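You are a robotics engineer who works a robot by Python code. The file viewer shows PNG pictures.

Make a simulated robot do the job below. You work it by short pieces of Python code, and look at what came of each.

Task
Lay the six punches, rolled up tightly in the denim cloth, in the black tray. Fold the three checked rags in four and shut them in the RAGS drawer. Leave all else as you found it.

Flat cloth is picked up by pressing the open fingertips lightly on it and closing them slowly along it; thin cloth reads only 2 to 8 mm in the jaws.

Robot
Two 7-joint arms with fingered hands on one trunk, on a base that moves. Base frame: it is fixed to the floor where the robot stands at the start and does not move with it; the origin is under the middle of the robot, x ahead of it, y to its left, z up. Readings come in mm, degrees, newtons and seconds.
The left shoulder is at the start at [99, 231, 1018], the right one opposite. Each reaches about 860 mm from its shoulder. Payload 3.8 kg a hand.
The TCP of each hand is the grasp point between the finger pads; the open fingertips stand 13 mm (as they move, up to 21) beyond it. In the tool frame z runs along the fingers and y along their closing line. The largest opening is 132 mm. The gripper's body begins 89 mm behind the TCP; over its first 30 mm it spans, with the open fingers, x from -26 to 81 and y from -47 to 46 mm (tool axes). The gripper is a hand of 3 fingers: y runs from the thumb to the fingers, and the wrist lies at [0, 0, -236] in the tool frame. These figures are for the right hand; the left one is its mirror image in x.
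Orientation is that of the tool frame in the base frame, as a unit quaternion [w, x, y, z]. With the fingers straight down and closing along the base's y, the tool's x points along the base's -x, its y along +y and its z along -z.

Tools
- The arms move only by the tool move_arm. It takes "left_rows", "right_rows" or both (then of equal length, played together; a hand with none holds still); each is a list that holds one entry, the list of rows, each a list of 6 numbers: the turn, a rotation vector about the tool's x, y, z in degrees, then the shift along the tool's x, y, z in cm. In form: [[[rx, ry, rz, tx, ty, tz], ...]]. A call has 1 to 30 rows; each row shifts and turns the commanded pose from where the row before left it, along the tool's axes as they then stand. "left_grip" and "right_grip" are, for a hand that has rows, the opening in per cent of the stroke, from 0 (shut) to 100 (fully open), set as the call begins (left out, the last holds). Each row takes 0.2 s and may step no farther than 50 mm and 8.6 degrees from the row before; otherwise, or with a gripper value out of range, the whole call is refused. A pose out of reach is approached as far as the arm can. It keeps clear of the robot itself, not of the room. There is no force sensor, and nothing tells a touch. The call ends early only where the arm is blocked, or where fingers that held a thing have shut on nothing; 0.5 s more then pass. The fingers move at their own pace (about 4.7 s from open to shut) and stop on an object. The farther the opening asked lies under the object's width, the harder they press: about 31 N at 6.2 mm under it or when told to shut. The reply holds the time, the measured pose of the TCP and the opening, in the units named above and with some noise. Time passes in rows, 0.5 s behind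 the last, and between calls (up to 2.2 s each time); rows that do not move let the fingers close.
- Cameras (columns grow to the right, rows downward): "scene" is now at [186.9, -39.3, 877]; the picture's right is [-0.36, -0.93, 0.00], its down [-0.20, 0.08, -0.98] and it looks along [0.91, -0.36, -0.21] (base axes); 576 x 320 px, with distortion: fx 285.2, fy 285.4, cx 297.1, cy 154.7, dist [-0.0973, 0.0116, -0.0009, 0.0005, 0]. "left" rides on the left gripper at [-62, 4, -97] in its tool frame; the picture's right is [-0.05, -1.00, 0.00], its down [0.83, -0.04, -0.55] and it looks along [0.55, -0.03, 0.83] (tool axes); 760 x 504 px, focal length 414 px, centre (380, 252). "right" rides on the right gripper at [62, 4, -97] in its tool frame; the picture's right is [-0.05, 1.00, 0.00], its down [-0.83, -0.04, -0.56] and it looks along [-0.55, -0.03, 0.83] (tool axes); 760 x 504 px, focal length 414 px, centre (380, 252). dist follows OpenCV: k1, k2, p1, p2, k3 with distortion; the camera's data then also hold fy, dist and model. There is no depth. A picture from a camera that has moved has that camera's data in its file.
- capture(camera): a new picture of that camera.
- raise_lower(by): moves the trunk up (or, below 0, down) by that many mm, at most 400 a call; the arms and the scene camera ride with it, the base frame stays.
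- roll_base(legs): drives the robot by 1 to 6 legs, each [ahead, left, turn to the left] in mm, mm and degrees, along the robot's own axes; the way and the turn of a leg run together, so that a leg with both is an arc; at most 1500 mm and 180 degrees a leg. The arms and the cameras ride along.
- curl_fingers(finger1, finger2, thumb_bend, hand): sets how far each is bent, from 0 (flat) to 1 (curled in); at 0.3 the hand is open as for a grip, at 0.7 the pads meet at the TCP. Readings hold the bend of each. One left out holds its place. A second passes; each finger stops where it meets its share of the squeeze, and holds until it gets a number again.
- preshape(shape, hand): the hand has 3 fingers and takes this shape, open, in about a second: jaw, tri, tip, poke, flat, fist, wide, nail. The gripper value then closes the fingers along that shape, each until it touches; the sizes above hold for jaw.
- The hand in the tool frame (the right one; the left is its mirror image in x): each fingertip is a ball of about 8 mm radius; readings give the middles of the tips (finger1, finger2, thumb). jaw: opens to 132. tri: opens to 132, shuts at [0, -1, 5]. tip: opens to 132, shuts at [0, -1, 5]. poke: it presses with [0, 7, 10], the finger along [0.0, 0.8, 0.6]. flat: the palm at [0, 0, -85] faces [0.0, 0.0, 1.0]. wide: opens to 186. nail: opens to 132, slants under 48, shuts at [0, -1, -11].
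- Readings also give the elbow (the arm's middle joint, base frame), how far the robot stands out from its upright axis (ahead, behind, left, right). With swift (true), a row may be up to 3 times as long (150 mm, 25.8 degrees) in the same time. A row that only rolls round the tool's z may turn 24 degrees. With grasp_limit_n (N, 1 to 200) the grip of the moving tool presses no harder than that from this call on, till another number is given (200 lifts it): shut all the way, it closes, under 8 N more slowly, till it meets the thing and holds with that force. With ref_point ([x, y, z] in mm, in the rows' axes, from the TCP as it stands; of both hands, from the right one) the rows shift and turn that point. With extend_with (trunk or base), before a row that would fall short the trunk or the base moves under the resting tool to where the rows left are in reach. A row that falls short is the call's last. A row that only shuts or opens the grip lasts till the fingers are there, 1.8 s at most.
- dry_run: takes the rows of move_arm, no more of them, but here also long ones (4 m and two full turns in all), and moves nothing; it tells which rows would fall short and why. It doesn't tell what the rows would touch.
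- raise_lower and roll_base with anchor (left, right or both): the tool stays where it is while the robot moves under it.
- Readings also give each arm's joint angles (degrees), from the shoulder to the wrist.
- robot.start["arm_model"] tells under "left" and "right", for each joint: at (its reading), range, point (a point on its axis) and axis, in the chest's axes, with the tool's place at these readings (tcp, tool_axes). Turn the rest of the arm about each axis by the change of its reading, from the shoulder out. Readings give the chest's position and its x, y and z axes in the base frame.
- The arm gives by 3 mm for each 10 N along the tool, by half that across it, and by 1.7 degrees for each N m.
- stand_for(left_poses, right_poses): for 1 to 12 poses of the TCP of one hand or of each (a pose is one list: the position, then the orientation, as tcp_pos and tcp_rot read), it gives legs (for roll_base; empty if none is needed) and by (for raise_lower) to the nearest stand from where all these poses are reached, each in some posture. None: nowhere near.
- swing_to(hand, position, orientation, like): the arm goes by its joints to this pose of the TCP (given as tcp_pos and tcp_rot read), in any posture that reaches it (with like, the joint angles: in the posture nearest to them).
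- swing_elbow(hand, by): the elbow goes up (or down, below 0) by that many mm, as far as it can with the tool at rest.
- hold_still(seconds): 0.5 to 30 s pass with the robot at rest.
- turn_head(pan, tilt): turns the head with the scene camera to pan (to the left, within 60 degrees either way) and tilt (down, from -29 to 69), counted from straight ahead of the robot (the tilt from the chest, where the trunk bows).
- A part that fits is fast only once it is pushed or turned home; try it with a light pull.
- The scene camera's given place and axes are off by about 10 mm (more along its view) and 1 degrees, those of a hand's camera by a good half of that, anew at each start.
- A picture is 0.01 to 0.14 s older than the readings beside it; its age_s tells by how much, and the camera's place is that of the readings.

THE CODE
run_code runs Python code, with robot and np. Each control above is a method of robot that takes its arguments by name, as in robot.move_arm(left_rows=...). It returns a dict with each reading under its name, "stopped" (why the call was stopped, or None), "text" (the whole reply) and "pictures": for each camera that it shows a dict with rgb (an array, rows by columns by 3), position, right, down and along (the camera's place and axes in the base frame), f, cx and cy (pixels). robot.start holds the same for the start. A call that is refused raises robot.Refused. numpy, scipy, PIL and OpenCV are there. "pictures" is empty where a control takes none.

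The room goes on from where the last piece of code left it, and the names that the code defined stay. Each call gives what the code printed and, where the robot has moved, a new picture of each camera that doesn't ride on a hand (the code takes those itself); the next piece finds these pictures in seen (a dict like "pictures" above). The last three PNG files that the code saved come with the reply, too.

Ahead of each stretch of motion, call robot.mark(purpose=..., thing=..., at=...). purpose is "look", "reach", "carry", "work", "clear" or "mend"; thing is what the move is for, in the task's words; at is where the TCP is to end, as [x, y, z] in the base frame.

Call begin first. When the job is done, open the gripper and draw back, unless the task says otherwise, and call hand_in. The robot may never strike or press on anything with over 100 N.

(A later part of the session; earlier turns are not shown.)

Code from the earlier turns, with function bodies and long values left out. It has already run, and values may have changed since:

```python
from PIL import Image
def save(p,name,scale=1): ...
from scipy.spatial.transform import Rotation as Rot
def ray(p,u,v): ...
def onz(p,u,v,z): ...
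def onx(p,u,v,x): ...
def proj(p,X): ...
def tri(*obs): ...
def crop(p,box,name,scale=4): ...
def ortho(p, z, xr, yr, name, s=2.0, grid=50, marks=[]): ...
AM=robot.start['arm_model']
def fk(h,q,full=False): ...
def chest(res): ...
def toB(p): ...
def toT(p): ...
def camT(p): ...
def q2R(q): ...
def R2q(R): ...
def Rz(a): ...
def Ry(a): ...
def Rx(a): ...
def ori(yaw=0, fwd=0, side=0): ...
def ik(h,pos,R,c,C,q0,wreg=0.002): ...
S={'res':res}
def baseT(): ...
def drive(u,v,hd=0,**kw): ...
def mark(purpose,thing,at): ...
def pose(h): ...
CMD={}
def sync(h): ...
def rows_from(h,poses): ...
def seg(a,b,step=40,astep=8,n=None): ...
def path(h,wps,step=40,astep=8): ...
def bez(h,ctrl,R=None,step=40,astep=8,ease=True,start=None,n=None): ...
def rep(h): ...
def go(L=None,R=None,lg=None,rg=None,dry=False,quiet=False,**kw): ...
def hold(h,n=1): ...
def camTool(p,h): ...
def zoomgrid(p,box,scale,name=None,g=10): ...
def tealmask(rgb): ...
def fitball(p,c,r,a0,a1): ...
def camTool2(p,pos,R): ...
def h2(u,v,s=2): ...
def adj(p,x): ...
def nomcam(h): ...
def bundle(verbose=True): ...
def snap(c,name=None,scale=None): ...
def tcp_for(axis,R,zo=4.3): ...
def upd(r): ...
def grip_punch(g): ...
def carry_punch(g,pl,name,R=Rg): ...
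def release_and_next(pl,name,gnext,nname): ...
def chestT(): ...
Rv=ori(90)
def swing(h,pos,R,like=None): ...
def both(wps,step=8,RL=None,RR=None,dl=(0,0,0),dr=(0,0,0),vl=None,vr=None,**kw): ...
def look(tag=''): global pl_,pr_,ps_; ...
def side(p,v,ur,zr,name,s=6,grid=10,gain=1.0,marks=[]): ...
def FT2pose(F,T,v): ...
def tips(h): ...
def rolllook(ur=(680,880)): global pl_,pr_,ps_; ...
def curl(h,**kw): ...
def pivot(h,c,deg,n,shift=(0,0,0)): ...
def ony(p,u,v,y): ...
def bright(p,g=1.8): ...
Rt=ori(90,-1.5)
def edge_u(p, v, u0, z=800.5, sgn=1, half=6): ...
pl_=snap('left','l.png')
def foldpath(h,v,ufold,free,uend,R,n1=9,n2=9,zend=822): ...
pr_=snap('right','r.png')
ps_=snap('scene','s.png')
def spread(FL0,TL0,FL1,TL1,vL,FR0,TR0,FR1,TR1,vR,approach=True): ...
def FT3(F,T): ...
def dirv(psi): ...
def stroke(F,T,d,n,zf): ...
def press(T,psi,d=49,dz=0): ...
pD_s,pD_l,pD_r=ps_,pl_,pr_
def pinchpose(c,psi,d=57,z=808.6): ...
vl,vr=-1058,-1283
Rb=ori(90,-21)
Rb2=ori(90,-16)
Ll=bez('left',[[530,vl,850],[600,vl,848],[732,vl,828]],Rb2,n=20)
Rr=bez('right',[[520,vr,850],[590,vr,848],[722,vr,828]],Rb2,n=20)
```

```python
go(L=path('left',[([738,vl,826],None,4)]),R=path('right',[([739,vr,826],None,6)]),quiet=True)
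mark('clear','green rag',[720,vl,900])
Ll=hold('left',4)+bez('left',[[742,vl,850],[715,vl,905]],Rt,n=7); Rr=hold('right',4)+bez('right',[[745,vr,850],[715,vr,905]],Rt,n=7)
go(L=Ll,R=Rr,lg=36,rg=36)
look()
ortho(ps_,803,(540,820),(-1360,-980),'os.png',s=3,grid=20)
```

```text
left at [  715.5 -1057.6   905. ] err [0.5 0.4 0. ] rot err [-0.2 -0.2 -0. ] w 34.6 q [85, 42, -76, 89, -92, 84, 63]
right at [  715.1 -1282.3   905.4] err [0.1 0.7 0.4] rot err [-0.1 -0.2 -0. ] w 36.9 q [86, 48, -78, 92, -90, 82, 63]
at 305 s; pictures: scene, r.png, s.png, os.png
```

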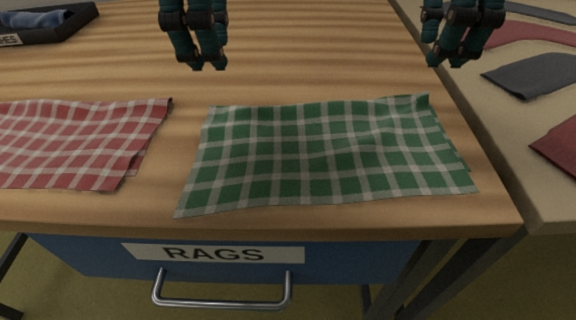

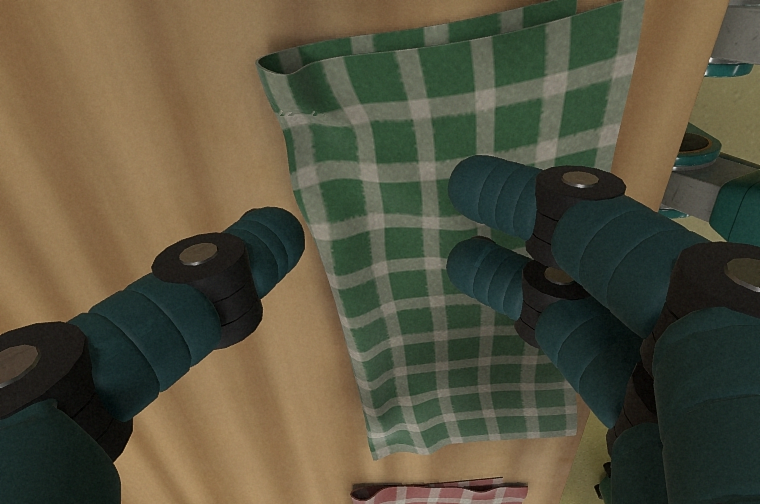

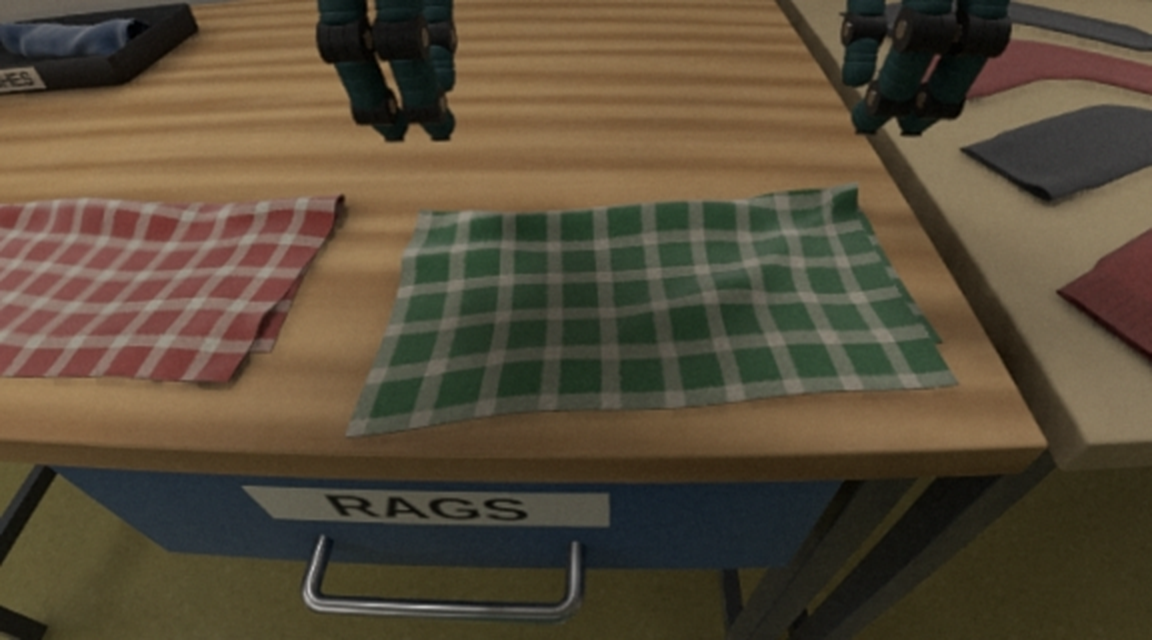

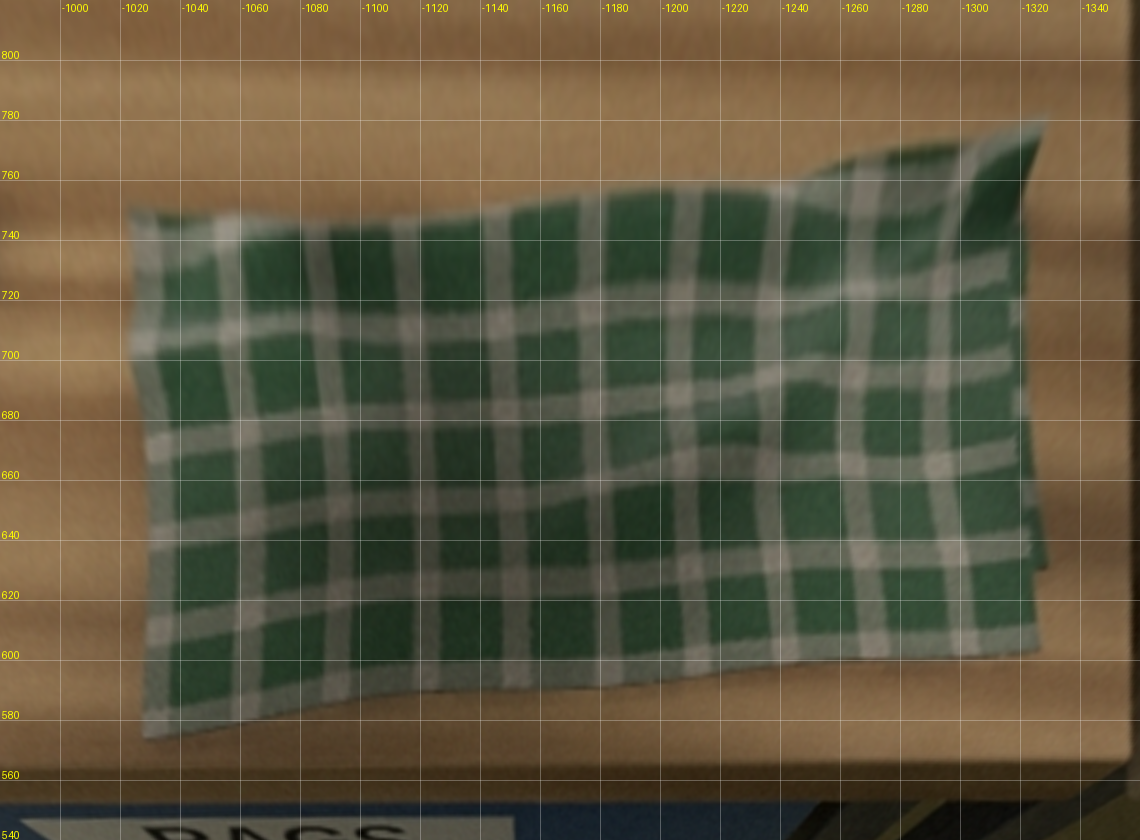

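```python
save(pl_,'l.png'); ortho(pl_,802,(560,800),(-1120,-940),'ol.png',s=4,grid=20)
```

```text
at 305 s; pictures: l.png, ol.png
```

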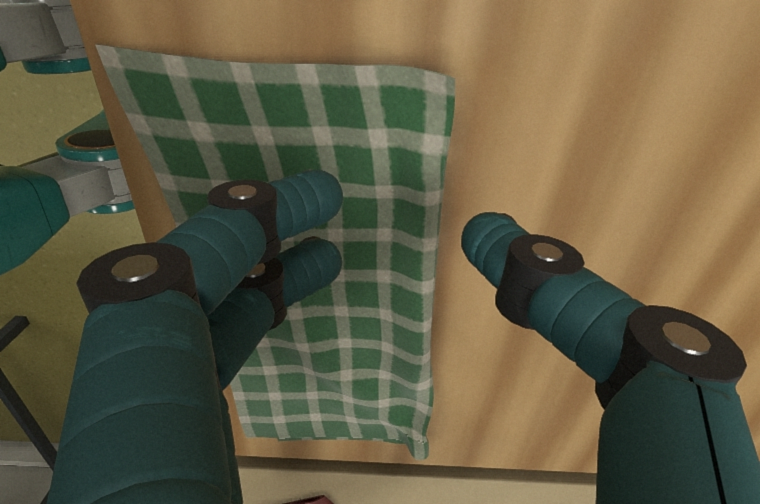

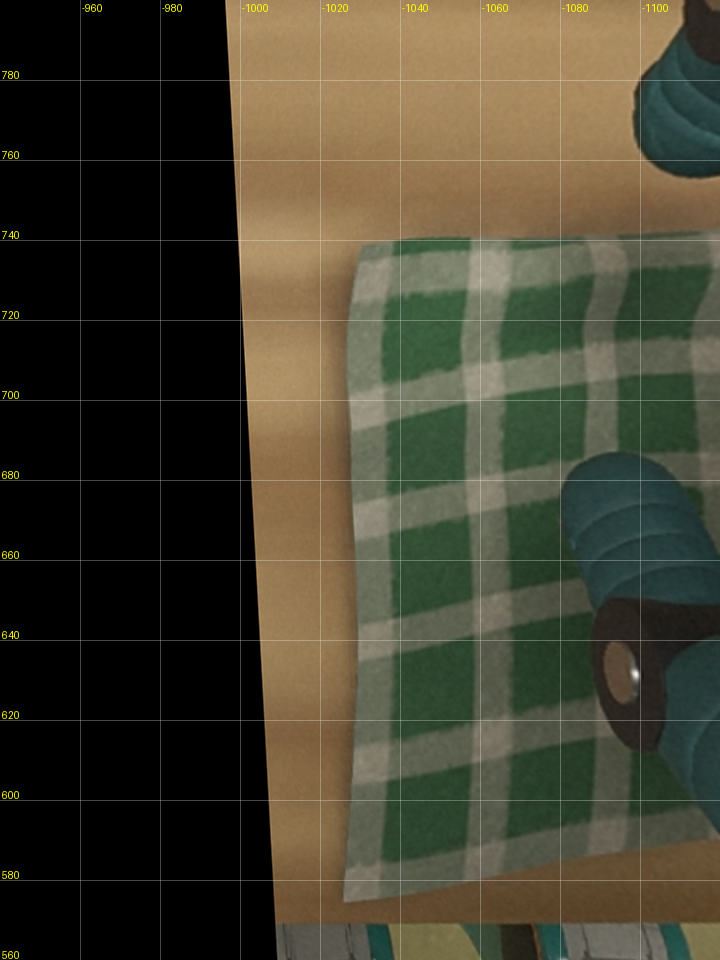

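```python
mark('look','brown rag',CMD['right'][0])
r=upd(robot.turn_head(pan=-46,tilt=25))
ps_=snap('scene','s.png'); print(r['head pan, tilt'])
ortho(ps_,806,(500,1300),(-2800,-1340),'os.png',s=0.8,grid=100)
```

```text
[-45.9, 25.1]
at 306 s; pictures: scene, s.png, os.png
```

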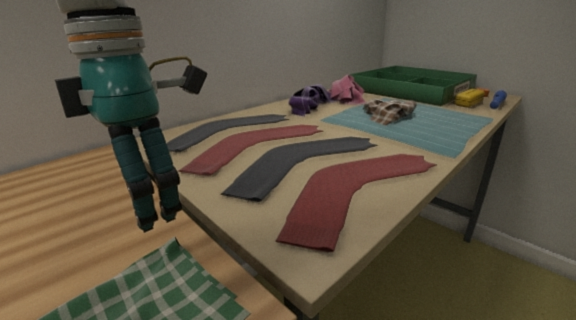

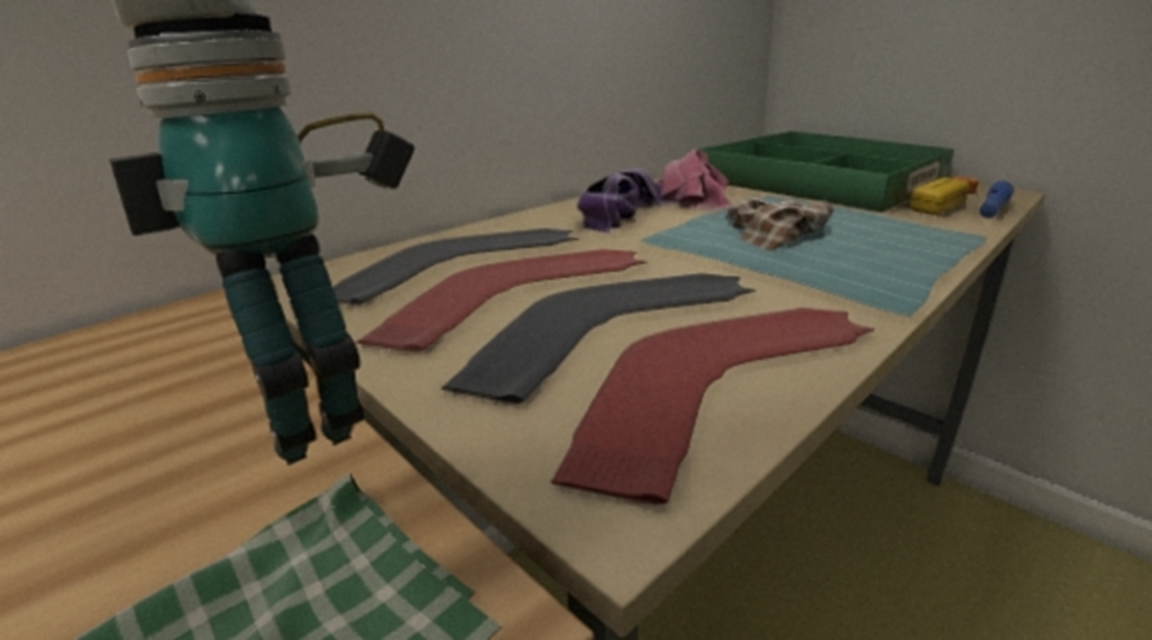

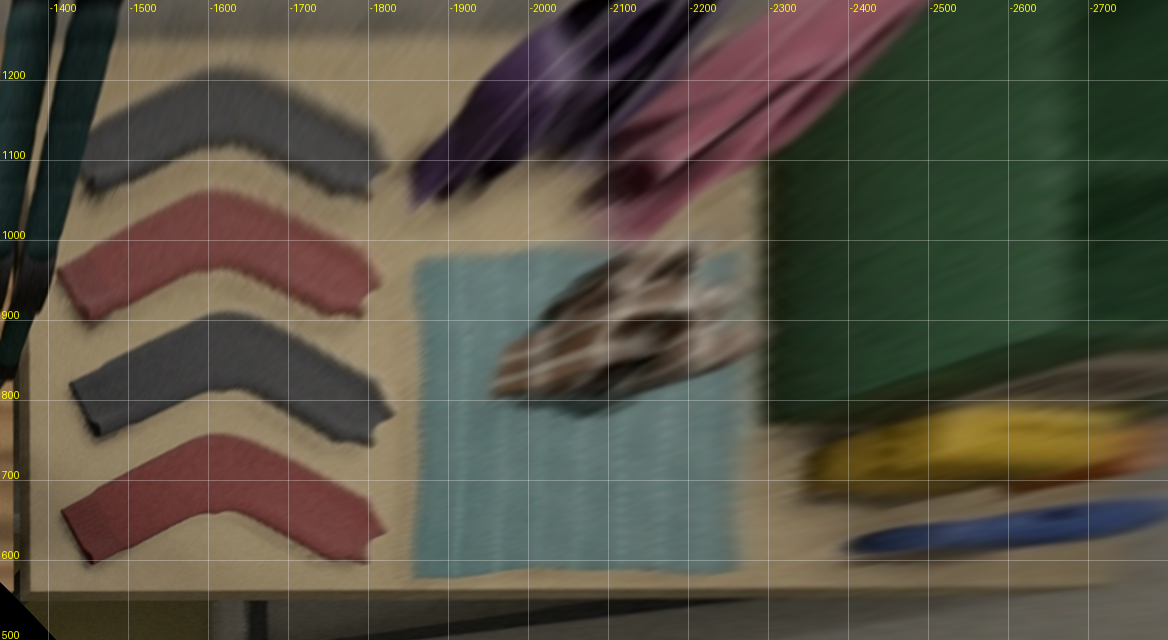

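```python
acc=np.mean([robot.capture(camera='scene')['pictures']['scene']['rgb'].astype(float) for _ in range(6)],0)
im=Image.fromarray((255*(acc/255.)**0.75).astype(np.uint8)).crop((275,55,530,135)).resize((1275,400),Image.LANCZOS); im.save('c1.png')
print(S['res']['t'])
```

```text
306.1
at 306 s; pictures: c1.png
```

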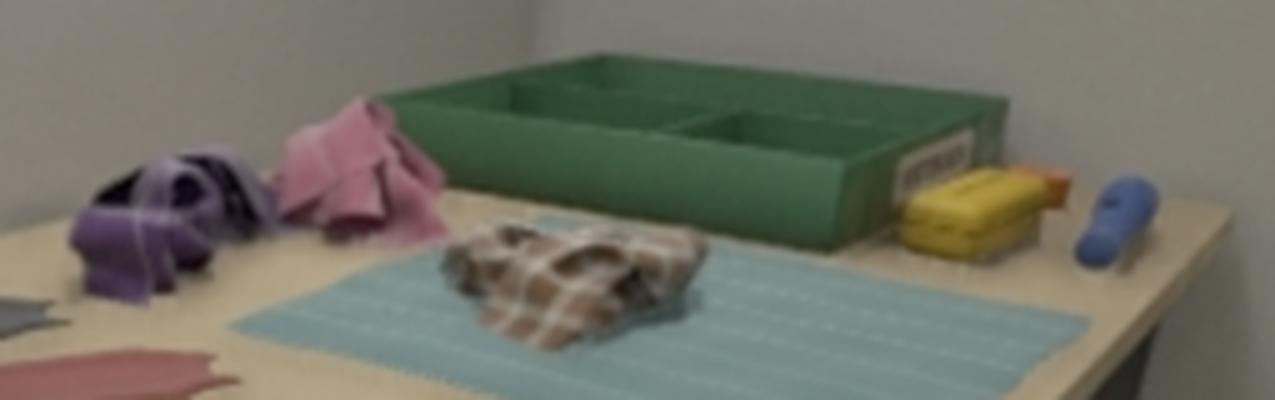

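```python
c0,C0=chestT(); b0=baseT()
def emul(pos,R,b):
    # a pose meant for the base pose b, put relative to the base as it stands now
    b0=baseT(); Q=Rz(b0[2]-b[2])
    return np.array([b0[0],b0[1],0])+Q@(np.array(pos,float)-[b[0],b[1],0]),Q@R
qg=np.array([83,46,-86,119,-102,76,92.])
def test(b,Lp,Rp,show=True):
    out=[]
    for h,(pos,R) in (('left',Lp),('right',Rp)):
        p_,R_=emul(pos,R,b); q,e=ik(h,p_,R_,c0,C0,qg); out.append((h,np.round(q).astype(int).tolist(),round(e,1)))
    print(b,out)
for b in [(150,-1175,0),(150,-1250,15),(170,-1330,25),(230,-1450,35)]:
    test(b,([635,-1175,816],ori(180)),([732,-1175,816],ori(180)))
for b in [(150,-1175,0),(150,-1100,-15),(150,-1175,-15)]:
    test(b,([732,-1175,816],ori(0)),([635,-1175,816],ori(0)))
for b in [(180,-815,0),(200,-700,-20),(230,-640,-30)]:
    test(b,([740,-815,816],ori(0)),([640,-815,816],ori(0)))
print('handle')
for b in [(150,-800,0),(150,-1300,0),(100,-1300,0)]:
  for u in (540,400,240):
    test(b,([u,-1052,680],ori(90,55)),([u,-1052,680],ori(90,55)))
```

```text
(150, -1175, 0) [('left', [82, 23, -80, 72, -99, 77, 155], np.float64(0.0)), ('right', [88, 0, -78, 14, -92, 77, -59], np.float64(0.8))]
(150, -1250, 15) [('left', [85, 14, -81, 61, -98, 77, 139], np.float64(0.0)), ('right', [84, 21, -80, 44, -92, 76, -35], np.float64(0.1))]
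(170, -1330, 25) [('left', [85, 13, -81, 60, -97, 77, 129], np.float64(0.0)), ('right', [83, 25, -81, 50, -92, 75, -23], np.float64(0.0))]
(230, -1450, 35) [('left', [84, 22, -82, 69, -97, 76, 120], np.float64(0.0)), ('right', [84, 21, -81, 48, -93, 76, -11], np.float64(0.0))]
(150, -1175, 0) [('left', [88, 1, -78, 16, -92, 77, -59], np.float64(0.4)), ('right', [83, 23, -80, 71, -99, 77, 156], np.float64(0.0))]
(150, -1100, -15) [('left', [84, 21, -80, 44, -92, 76, -36], np.float64(0.1)), ('right', [85, 13, -81, 60, -98, 77, 139], np.float64(0.0))]
(150, -1175, -15) [('left', [81, 36, -82, 61, -92, 74, -33], np.float64(0.0)), ('right', [88, 0, -80, 47, -97, 78, 139], np.float64(0.0))]
(180, -815, 0) [('left', [86, 12, -81, 40, -93, 76, -45], np.float64(0.1)), ('right', [82, 25, -80, 79, -101, 78, 161], np.float64(0.0))]
(200, -700, -20) [('left', [83, 28, -82, 61, -93, 75, -21], np.float64(0.0)), ('right', [84, 18, -81, 73, -100, 78, 143], np.float64(0.0))]
(230, -640, -30) [('left', [82, 34, -83, 70, -94, 74, -7], np.float64(0.0)), ('right', [84, 17, -82, 74, -100, 78, 135], np.float64(0.0))]
handle
(150, -800, 0) [('left', [70, -21, -111, 52, -162, 73, 122], np.float64(52.3)), ('right', [83, 19, -145, 107, -162, 85, 161], np.float64(85.2))]
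(150, -800, 0) [('left', [67, -21, -113, 72, -162, 89, 129], np.float64(75.7)), ('right', [71, 12, -145, 119, -162, 111, 168], np.float64(92.4))]
(150, -800, 0) [('left', [60, -21, -116, 88, -162, 101, 134], np.float64(136.0)), ('right', [59, 8, -145, 120, -162, 113, 168], np.float64(133.5))]
(150, -1300, 0) [('left', [84, 19, -145, 107, -162, 85, 160], np.float64(86.3)), ('right', [70, -21, -111, 52, -162, 73, 121], np.float64(52.8))]
(150, -1300, 0) [('left', [72, 12, -145, 119, -162, 110, 168], np.float64(93.9)), ('right', [67, -21, -113, 72, -162, 89, 129], np.float64(76.2))]
(150, -1300, 0) [('left', [60, 9, -145, 121, -162, 113, 168], np.float64(134.5)), ('right', [60, -21, -115, 88, -162, 101, 134], np.float64(136.7))]
(100, -1300, 0) [('left', [86, 21, -145, 100, -162, 75, 157], np.float64(82.3)), ('right', [70, -21, -109, 44, -162, 66, 118], np.float64(53.9))]
(100, -1300, 0) [('left', [77, 14, -145, 116, -162, 102, 166], np.float64(91.2)), ('right', [69, -21, -113, 65, -162, 84, 127], np.float64(63.9))]
(100, -1300, 0) [('left', [64, 10, -145, 121, -162, 113, 168], np.float64(115.8)), ('right', [63, -21, -115, 84, -162, 98, 133], np.float64(115.1))]
at 306 s; pictures: none, as the robot has not moved
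```

```python
rng=np.random.default_rng(0)
def multi(h,pos,R,b,N=25):
    lo,hi=np.array(AM[h]['range']).T; p_,R_=emul(pos,R,b); sols=[]
    for i in range(N):
        q0=lo+(hi-lo)*rng.random(7); q,e=ik(h,p_,R_,c0,C0,q0)
        if e<2: sols.append(q)
    return sols
def elbow(h,q):
    A=np.eye(3); pts=np.array(AM[h]['point'],float); ax=np.array(AM[h]['axis'],float); at=np.array(AM[h]['at'])
    e=pts[3].copy()
    for j in (2,1,0):
        e=pts[j]+Rot.from_rotvec(ax[j]*np.radians(q[j]-at[j])).as_matrix()@(e-pts[j])
    return e
for yaw in (90,-90):
  for b,u in [((60,-900,0),540),((60,-900,0),400),((150,-800,0),540),((150,-800,0),240)]:
    sols=multi('right',[u,-1052,680],ori(yaw,55),b,20)
    print(yaw,b,u,len(sols))
    for q in sorted(sols,key=lambda q:q[0])[::2]: print('   ',np.round(q).astype(int).tolist(),np.round(elbow('right',q)))
```

```text
90 (60, -900, 0) 540 6
    [0, -12, -4, 92, 162, 31, 6] [  49. -172. -315.]
    [2, 1, -17, 93, 155, 37, 31] [  62. -240. -321.]
    [54, 38, -100, 94, -14, -68, -61] [ 287. -378. -144.]
90 (60, -900, 0) 400 7
    [-28, -17, -10, 109, -9, -23, 170] [ -86. -138. -289.]
    [-25, -8, -17, 109, -25, -26, -166] [ -86. -187. -302.]
    [-1, 31, -53, 110, 137, 57, 78] [  35. -387. -290.]
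    [22, 41, -81, 111, 144, 75, 100] [ 149. -423. -239.]
90 (150, -800, 0) 540 16
    [-15, -14, 9, 107, -162, 33, -33] [ -29. -166. -311.]
    [-15, -15, 9, 107, -162, 33, -33] [ -29. -166. -311.]
    [-13, -21, 16, 107, 23, -35, 135] [ -17. -135. -303.]
    [-12, 19, -18, 107, 162, 33, 37] [ -27. -338. -306.]
    [8, 48, -55, 108, -33, -51, -90] [  82. -465. -228.]
    [37, 55, -94, 109, 149, 66, 118] [ 195. -474. -151.]
    [42, 55, -99, 109, 150, 68, 122] [ 211. -469. -141.]
    [55, 51, -117, 108, -26, -75, -46] [ 260. -443. -110.]
90 (150, -800, 0) 240 17
    [-64, -10, 0, 114, -75, 24, -114] [-242. -145. -180.]
    [-63, -19, 7, 114, 96, -33, 69] [-219. -105. -184.]
    [-63, -21, 8, 114, 94, -35, 70] [-212.  -95. -185.]
    [-60, 12, -16, 114, -158, -9, -19] [-262. -261. -175.]
    [-52, 33, -33, 115, -99, -29, -66] [-228. -371. -177.]
    [-40, 45, -50, 115, -88, -47, -68] [-168. -439. -183.]
    [-18, 55, -79, 116, 102, 71, 116] [ -65. -487. -196.]
    [8, 53, -111, 116, -67, -93, -57] [  50. -484. -214.]
    [27, 41, -137, 115, -52, -113, -45] [ 148. -432. -232.]
-90 (60, -900, 0) 540 9
    [0, -15, -1, 92, -16, -30, 1] [  48. -159. -311.]
    [0, -21, 5, 92, -10, -29, -12] [  49. -130. -302.]
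    [4, 6, -22, 93, 153, 39, -141] [  70. -263. -319.]
    [33, 36, -70, 94, -23, -60, 94] [ 208. -393. -222.]
    [73, 30, -126, 94, -4, -71, 142] [ 339. -317.  -80.]
-90 (60, -900, 0) 400 10
    [-28, -19, -9, 109, -5, -23, -16] [ -84. -128. -285.]
    [-27, -14, -12, 109, -15, -24, -2] [ -87. -153. -294.]
    [0, 31, -54, 110, -43, -58, 78] [  36. -388. -289.]
    [5, 35, -61, 110, -41, -63, 84] [  66. -404. -277.]
    [17, 39, -74, 111, 142, 71, -85] [ 123. -421. -251.]
-90 (150, -800, 0) 540 9
    [-15, -15, 9, 107, -162, 33, 147] [ -29. -166. -311.]
    [-13, -21, 16, 107, -157, 35, 135] [ -17. -135. -303.]
    [1, 42, -44, 108, -32, -46, 79] [  46. -443. -253.]
    [35, 55, -91, 109, -31, -66, 116] [ 188. -476. -156.]
    [57, 50, -120, 108, -25, -76, 136] [ 268. -436. -105.]
-90 (150, -800, 0) 240 8
    [-63, -21, 8, 114, 94, -35, -110] [-212.  -95. -185.]
    [-61, 10, -15, 114, 5, 8, -3] [-263. -249. -176.]
    [-30, 51, -63, 115, 97, 59, -66] [-122. -468. -189.]
    [21, 46, -128, 115, -58, -106, 130] [ 114. -456. -226.]
at 306 s; pictures: none, as the robot has not moved
```

```python
ql=np.array(S['res']['left_joint angles'])
for b in [(150,-1330,25),(150,-1300,10),(150,-1250,15),(100,-1175,0)]:
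  for th in (25,35):
    q=ql.copy(); row=[]
    for u in (535,460,380,300,235):
        p_,R_=emul([u,-1052,682],ori(90,th),b); q,e=ik('left',p_,R_,c0,C0,q); row.append((np.round(q).astype(int).tolist(),round(float(e))))
    print(b,th,row)
```

```text
(150, -1330, 25) 25 [([60, 39, -87, 92, -144, 50, 60], 0), ([53, 47, -87, 107, -154, 54, 67], 0), ([24, 50, -62, 119, -162, 63, 49], 1), ([-11, 36, -28, 126, -162, 67, 13], 14), ([-34, 6, -5, 131, -162, 68, -29], 8)]
(150, -1330, 25) 35 [([51, 41, -82, 96, -162, 47, 67], 0), ([18, 37, -46, 108, -162, 56, 31], 14), ([-12, 13, -15, 117, -162, 61, -13], 17), ([-29, 1, -6, 125, -162, 60, -32], 0), ([-39, 6, -5, 128, -154, 53, -36], 0)]
(150, -1300, 10) 25 [([51, 51, -83, 105, -153, 56, 76], 0), ([35, 55, -73, 117, -162, 64, 73], 4), ([7, 52, -47, 126, -162, 68, 51], 30), ([-39, -21, 8, 131, -162, 67, -47], 28), ([-51, -21, 4, 134, -162, 61, -49], 5)]
(150, -1300, 10) 35 [([33, 49, -63, 106, -162, 57, 63], 24), ([-8, 21, -15, 116, -162, 60, 7], 40), ([-29, -21, 8, 124, -162, 59, -46], 21), ([-44, -21, 3, 129, -160, 54, -49], 0), ([-56, -15, 1, 130, -149, 47, -54], 0)]
(150, -1250, 15) 25 [([56, 40, -87, 101, -153, 60, 77], 0), ([50, 45, -89, 114, -162, 66, 84], 0), ([83, 29, -132, 123, -162, 65, 132], 26), ([86, 9, -145, 130, -162, 79, 157], 39), ([77, 6, -145, 133, -162, 92, 158], 49)]
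(150, -1250, 15) 35 [([77, 34, -117, 102, -162, 54, 112], 19), ([95, 11, -145, 113, -162, 62, 154], 35), ([90, 7, -145, 122, -162, 78, 158], 45), ([81, 4, -145, 128, -162, 93, 160], 55), ([72, 2, -145, 131, -162, 104, 160], 67)]
(100, -1175, 0) 25 [([56, 40, -86, 100, -153, 65, 89], 0), ([51, 42, -88, 112, -161, 73, 97], 0), ([79, 29, -129, 122, -162, 73, 142], 0), ([82, 11, -142, 127, -162, 82, 165], 0), ([74, 4, -144, 130, -162, 94, 170], 0)]
(100, -1175, 0) 35 [([82, 31, -125, 102, -162, 59, 133], 0), ([93, 14, -145, 112, -162, 65, 163], 2), ([87, 9, -145, 120, -162, 80, 168], 4), ([78, 4, -145, 125, -162, 95, 170], 6), ([68, 0, -145, 126, -162, 107, 170], 9)]
at 306 s; pictures: none, as the robot has not moved
```

```python
pos,R=pose('left')
def tool_pt(px,x=-11):
    o,d=ray(pl_,*px); o=R.T@(o-pos); d=R.T@d
    return np.round(o+d*(x-o[0])/d[0],1)
for w,a,b_ in [(0,(470,247),(605,318)),(18,(517,249),(658,330)),(35,(545,252),(687,338)),(103,(656,261),(752,360)),(122,(686,262),(756,362))]:
    print(w,'thumb knuckles',tool_pt(a,-9),tool_pt(b_,-11))
for w,a,b_ in [(0,(337,192),(238,258)),(35,(242,191),(135,267)),(122,(108,197),(50,286))]:
    print(w,'finger knuckles',tool_pt(a,-21),tool_pt(b_,-23))
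```

```text
0 thumb knuckles [ -9.  -15.3 -14.1] [-11.  -36.8 -41. ]
18 thumb knuckles [ -9.  -27.3 -14. ] [-11.  -45.8 -43.7]
35 thumb knuckles [ -9.  -34.2 -14.8] [-11.  -50.3 -45.6]
103 thumb knuckles [ -9.  -61.6 -16.5] [-11.  -59.  -50.5]
122 thumb knuckles [ -9.  -69.3 -16.3] [-11.  -59.4 -50.9]
0 finger knuckles [-21.   18.2 -11.5] [-23.   32.1 -43.5]
35 finger knuckles [-21.   40.1 -13.5] [-23.   47.5 -47.3]
122 finger knuckles [-21.   67.4 -19.8] [-23.   57.3 -53. ]
at 306 s; pictures: none, as the robot has not moved
```

```python
for b in [(150,-1330,25),(160,-1350,25)]:
    q=ql.copy(); row=[]
    for u in (493,420,340,260,190):
        p_,R_=emul([u,-1052,657],ori(90,0),b); q,e=ik('left',p_,R_,c0,C0,q); row.append((np.round(q).astype(int).tolist(),round(float(e))))
    print(b,row)
    test(b,([635,-1175,816],ori(180)),([732,-1175,816],ori(180)))
```

```text
(150, -1330, 25) [([66, 32, -90, 78, -110, 61, 40], 0), ([63, 41, -92, 95, -119, 61, 51], 0), ([57, 49, -95, 110, -130, 62, 60], 0), ([50, 56, -98, 121, -141, 63, 67], 0), ([43, 62, -101, 129, -153, 64, 71], 0)]
(150, -1330, 25) [('left', [86, 9, -81, 51, -96, 77, 124], np.float64(0.0)), ('right', [83, 22, -80, 41, -92, 76, -30], np.float64(0.1))]
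(160, -1350, 25) [([66, 35, -90, 79, -110, 60, 39], 0), ([62, 44, -92, 96, -119, 60, 49], 0), ([56, 52, -94, 111, -130, 61, 58], 0), ([49, 60, -97, 122, -141, 61, 64], 0), ([42, 66, -100, 129, -153, 61, 68], 0)]
(160, -1350, 25) [('left', [85, 14, -81, 57, -97, 77, 125], np.float64(0.0)), ('right', [84, 19, -79, 37, -92, 76, -29], np.float64(0.1))]
at 306 s; pictures: none, as the robot has not moved
```

```python
mark('reach','RAGS drawer handle',[490,-1052,657])
r=drive(162,-1335,25); print(r['stopped']); sync('left'); sync('right'); rep('left'); rep('right')
r=upd(robot.turn_head(pan=5,tilt=55))
go(L=bez('left',[[480,-1050,890],[478,-1052,800],[480,-1052,725]],Rv,n=13),lg=102)
look()
```

```text
base [  168.2 -1336.6    26.2]
None
left at [  552.3 -1044.    905.2] err [0. 0. 0.] rot err [0. 0. 0.] w 34.6 q [85, 42, -76, 89, -92, 84, 63]
right at [  648.2 -1247.4   905.5] err [0. 0. 0.] rot err [0. 0. 0.] w 36.9 q [86, 48, -78, 92, -90, 82, 63]
left at [  480.2 -1051.3   724.6] err [ 0.2  0.7 -0.4] rot err [ 0.2 -0.1 -0.2] w 99.8 q [69, 41, -86, 94, -111, 68, 46]
at 313 s; pictures: scene, l.png, r.png, s.png
```

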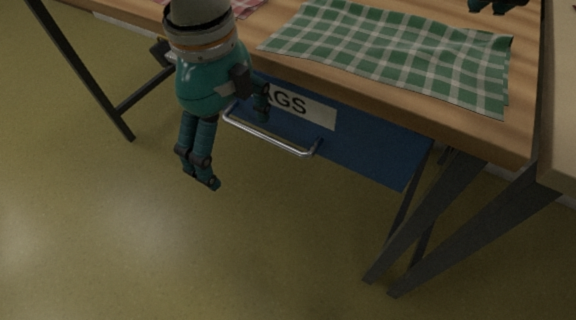

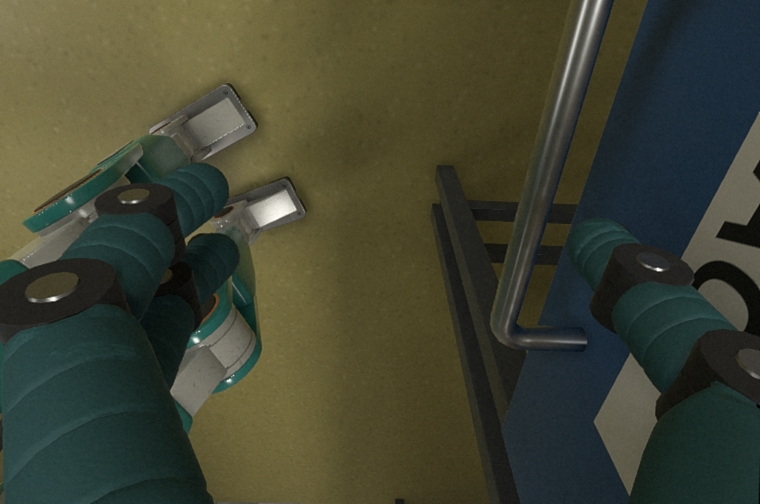

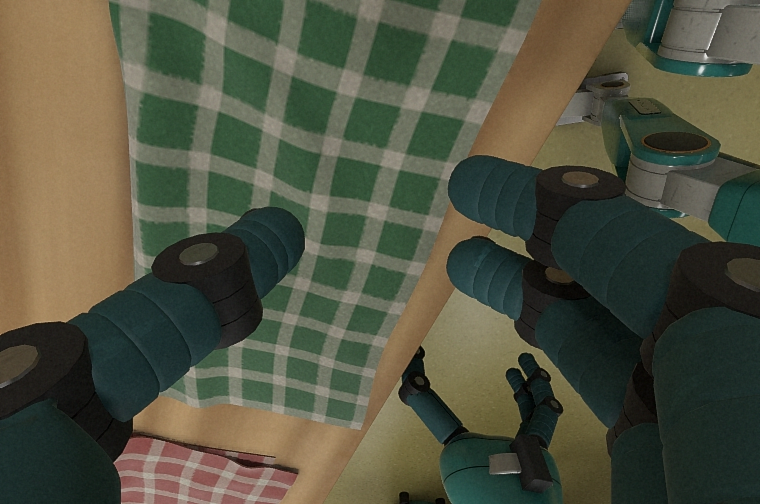

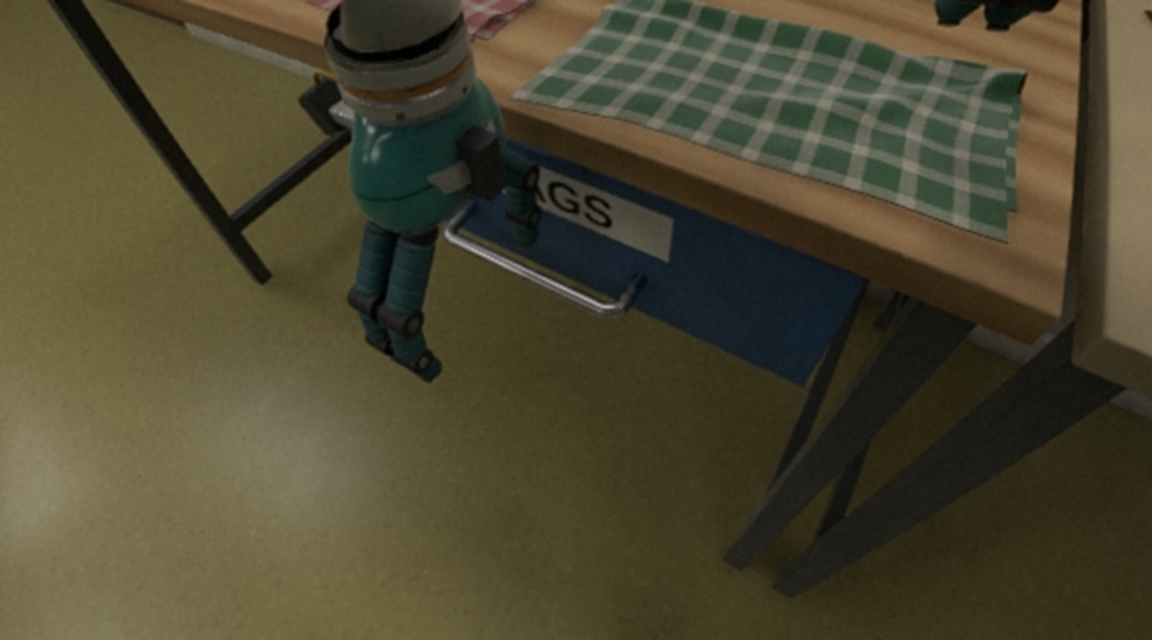

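```python
print(tri((pl_,508,332),(pD_s,284,302),(ps_,*h2(612,306))))
print(tri((pl_,586,340),(pD_s,287,271),(ps_,*h2(641,277))))
for z in (683,686,689):
    print(z,onz(pl_,592,10,z),onz(pl_,548,180,z),onz(pl_,515,290,z),'post',onz(pl_,586,340,z))
print('bar dia',np.linalg.norm(onz(pl_,533,180,686)-onz(pl_,562,180,686)))
print(tips('left'))
```

```text
(array([  537.7, -1126. ,   682.6]), [1.4, 3.3, 2.7])
(array([  575.4, -1129.3,   681. ]), [2.0, 2.5, 0.8])
683 [ 533.7 -991.8  683. ] [  535.4 -1046.4   683. ] [  535.  -1098.5   683. ] post [  576.1 -1127.    683. ]
686 [ 532.4 -991.7  686. ] [  534.  -1045.1   686. ] [  533.7 -1096.2   686. ] post [  573.9 -1124.1   686. ]
689 [ 531.  -991.6  689. ] [  532.7 -1043.9   689. ] [  532.4 -1093.9   689. ] post [  571.7 -1121.2   689. ]
bar dia 10.52723269074747
[[  421.3 -1038.3   719.1]
 [  421.1 -1062.8   718.5]
 [  540.6 -1051.1   720.8]]
at 313 s; pictures: none, as the robot has not moved
```

```python
go(L=bez('left',[[496,-1052,718],[496,-1052,690],[496,-1052,656]],Rv,n=7))
mark('work','RAGS drawer',[190,-1052,656])
go(L=path('left',[([450,-1052,656],None,6)]))
print(S['res']['left_fingertips'],S['res']['stopped'])
look()
```

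```text
left at [  496.3 -1051.1   655.2] err [ 0.3  0.9 -0.8] rot err [ 0.2  0.1 -0. ] w 99.8 q [64, 33, -88, 79, -113, 62, 40]
left at [  455.3 -1051.5   657.1] err [5.3 0.5 1.1] rot err [-0.3 -0.  -0.2] w 103.0 q [63, 38, -90, 90, -116, 61, 46]
[[-12.7, 58.9, 5.5], [11.8, 59.0, 6.0], [-0.3, -60.4, 3.9]] None
at 316 s; pictures: scene, l.png, r.png, s.png
```

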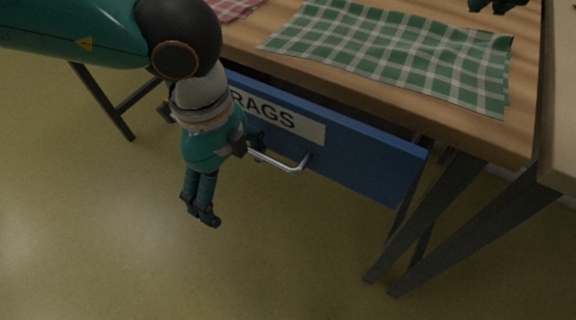

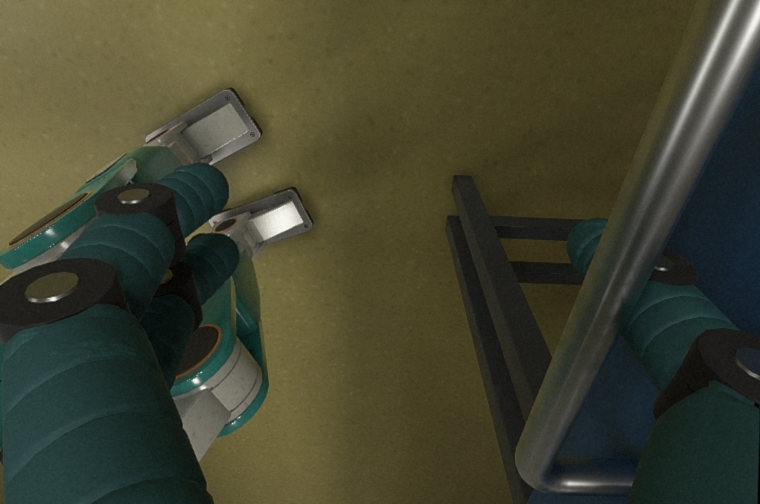

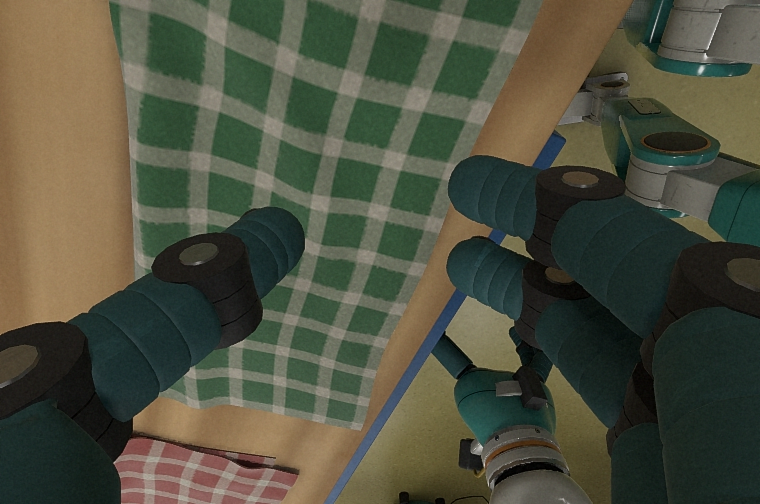

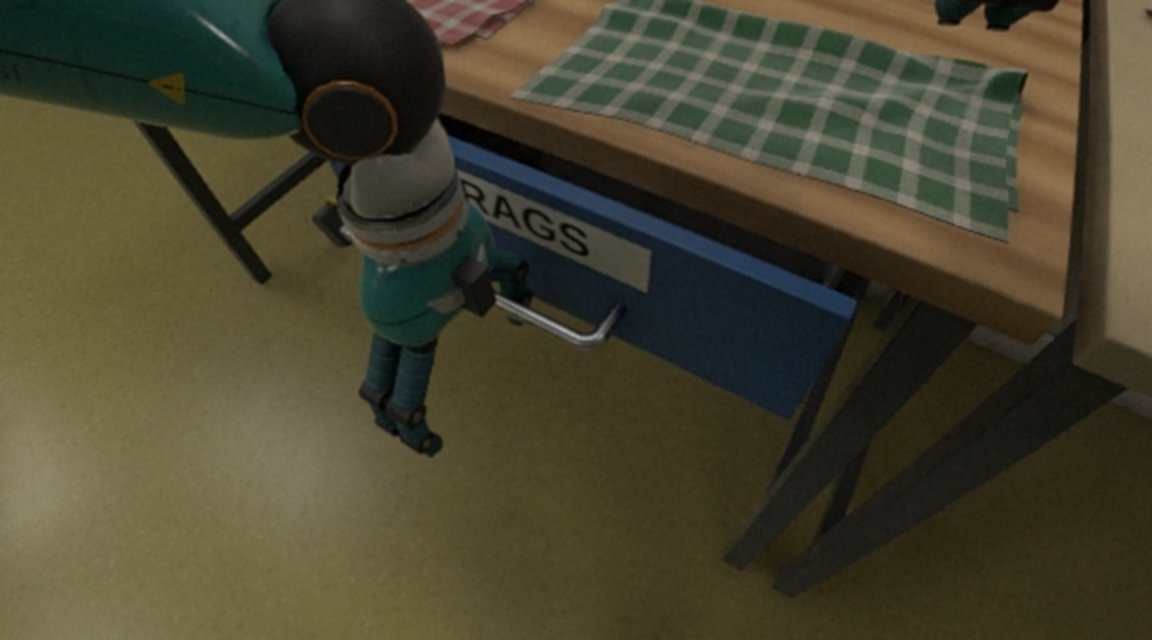

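```python
go(L=path('left',[([270,-1052,656],None,15)]))
print(S['res']['left_fingertips'],S['res']['stopped'])
look()
```

```text
left at [  275.6 -1050.6   656.1] err [5.6 1.4 0.1] rot err [-0. -0. -0.] w 102.4 q [50, 56, -96, 120, -140, 63, 64]
[[-12.7, 58.9, 5.5], [11.8, 59.0, 6.0], [-0.6, -59.5, 4.0]] None
at 319 s; pictures: scene, l.png, r.png, s.png
```

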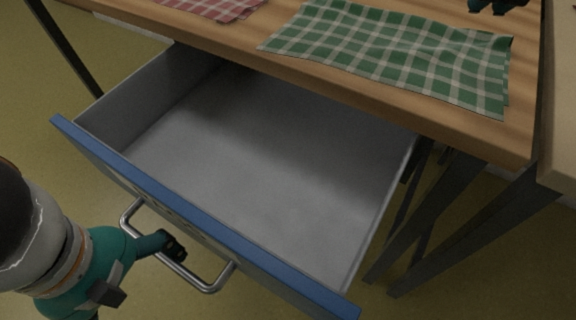

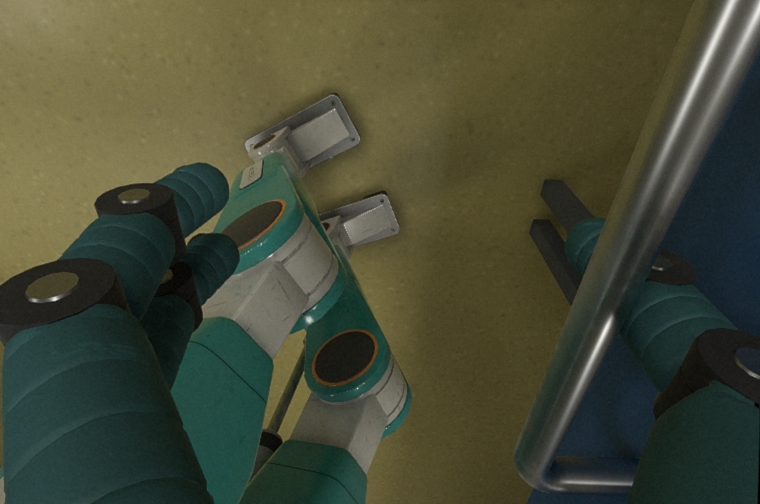

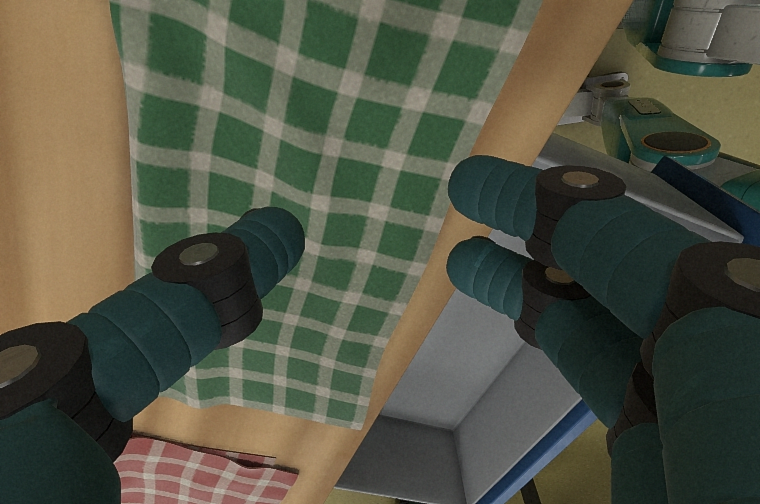

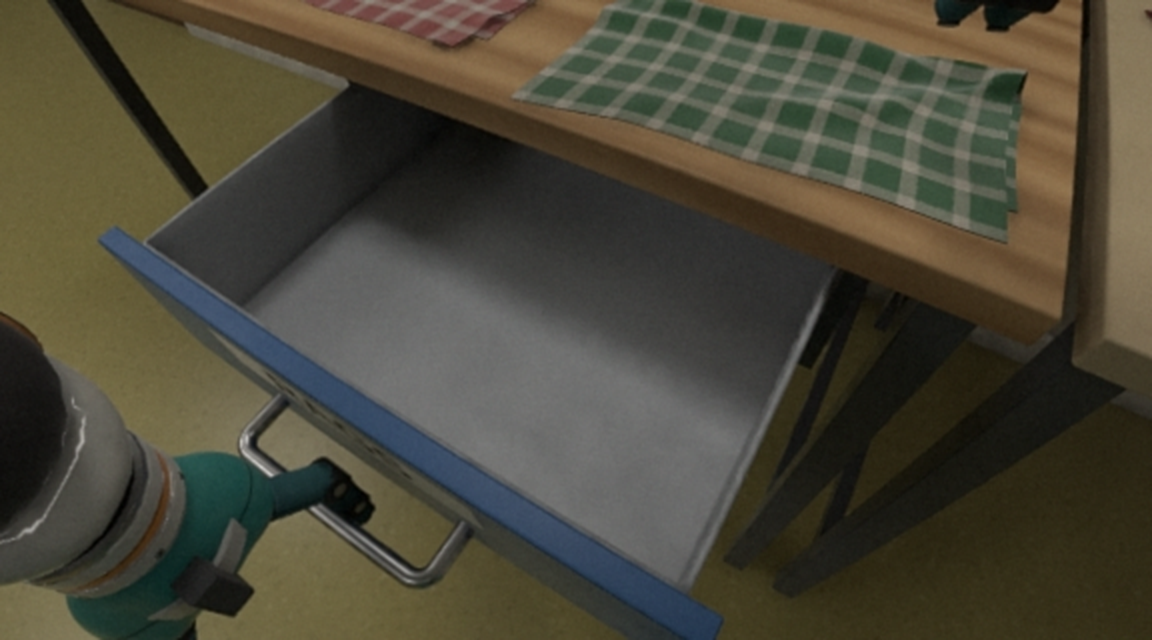

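```python
go(L=path('left',[([228,-1052,656],None,11)]))
e=pose('left')[0][0]-CMD['left'][0][0]
if e<8 and not S['res']['stopped']:
    go(L=path('left',[([186,-1052,656],None,8)]))
print(S['res']['left_fingertips'],S['res']['stopped'])
look()
```

```text
left at [  234.2 -1050.5   655.9] err [ 6.2  1.5 -0.1] rot err [-0.   0.2 -0. ] w 102.4 q [47, 60, -99, 125, -146, 63, 67]
left at [  191.7 -1050.4   655.7] err [ 5.7  1.6 -0.3] rot err [ 0.1  0.1 -0.2] w 102.4 q [43, 63, -101, 129, -154, 63, 70]
[[-12.7, 58.9, 5.5], [11.8, 59.0, 6.0], [-0.6, -58.9, 4.2]] None
at 322 s; pictures: scene, l.png, r.png, s.png
```

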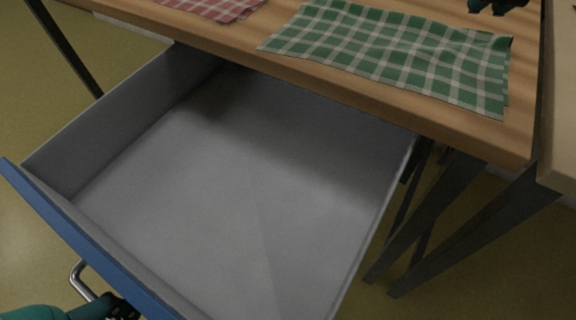

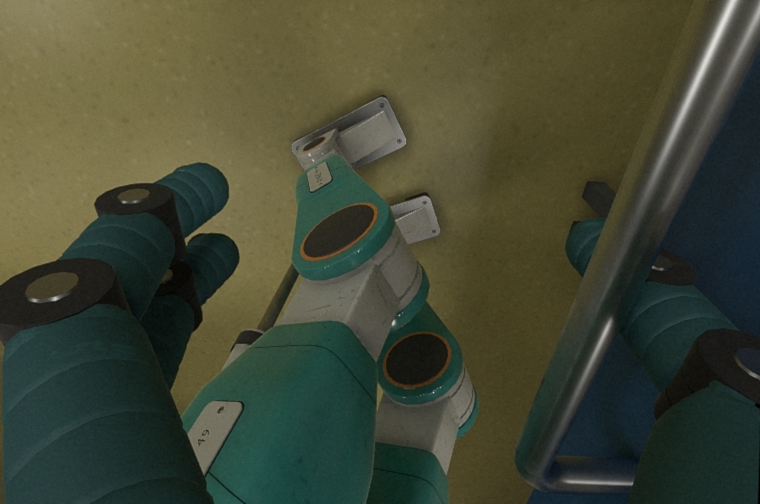

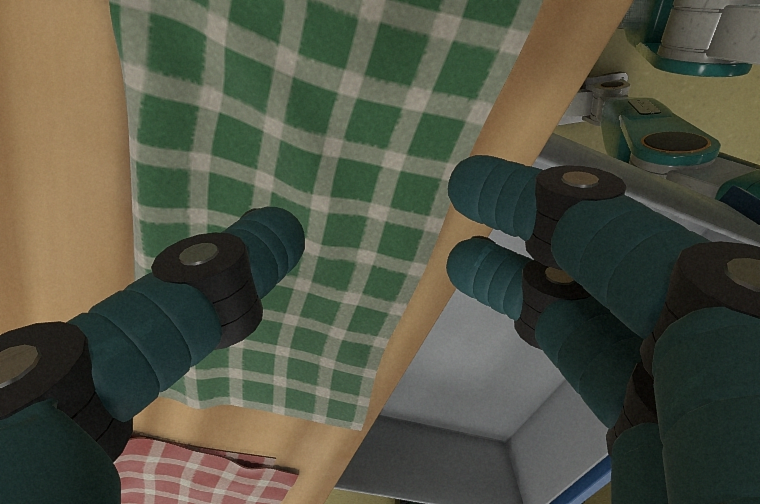

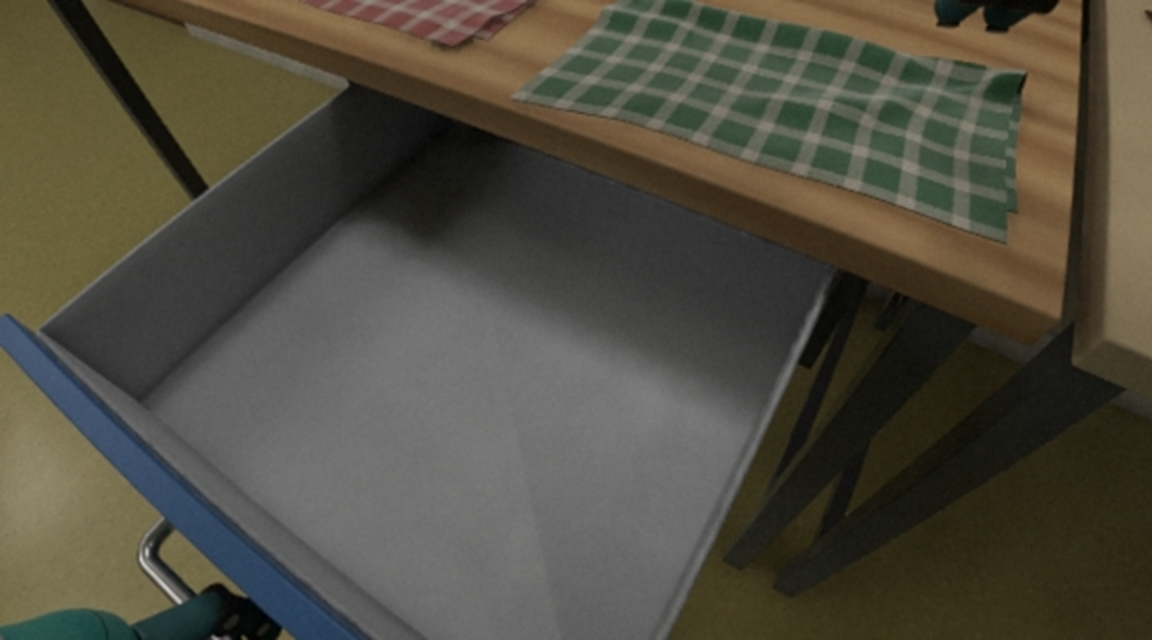

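```python
X=tri((ps_,*h2(143,403)),(pr_,508,441)); print('floor FL',X)
zf=X[0][2]
print('top FL',ony(ps_,*h2(41,331),X[0][1]),'left wall top far',ony(ps_,*h2(348,86),X[0][1]))
zt_=ony(ps_,*h2(41,331),X[0][1])[2]
print('right wall top',onz(ps_,*h2(666,636),zt_),onz(ps_,*h2(835,272),zt_))
print('front top',onx(ps_,*h2(8,315),575-297+17))
ortho(ps_,803,(540,820),(-1360,-980),'os.png',s=3,grid=20)
ortho(pr_,803,(540,820),(-1360,-980),'or.png',s=3,grid=20)
```

```text
floor FL (array([ 299.6, -872.2,  663.7]), [7.0, 7.0])
top FL [ 299.5 -872.2  768.8] left wall top far [ 562.9 -872.2  773.3]
right wall top [  359.9 -1253.    768.8] [  570.9 -1252.1   768.8]
front top [ 295.  -864.4  785.1]
at 322 s; pictures: os.png, or.png
```

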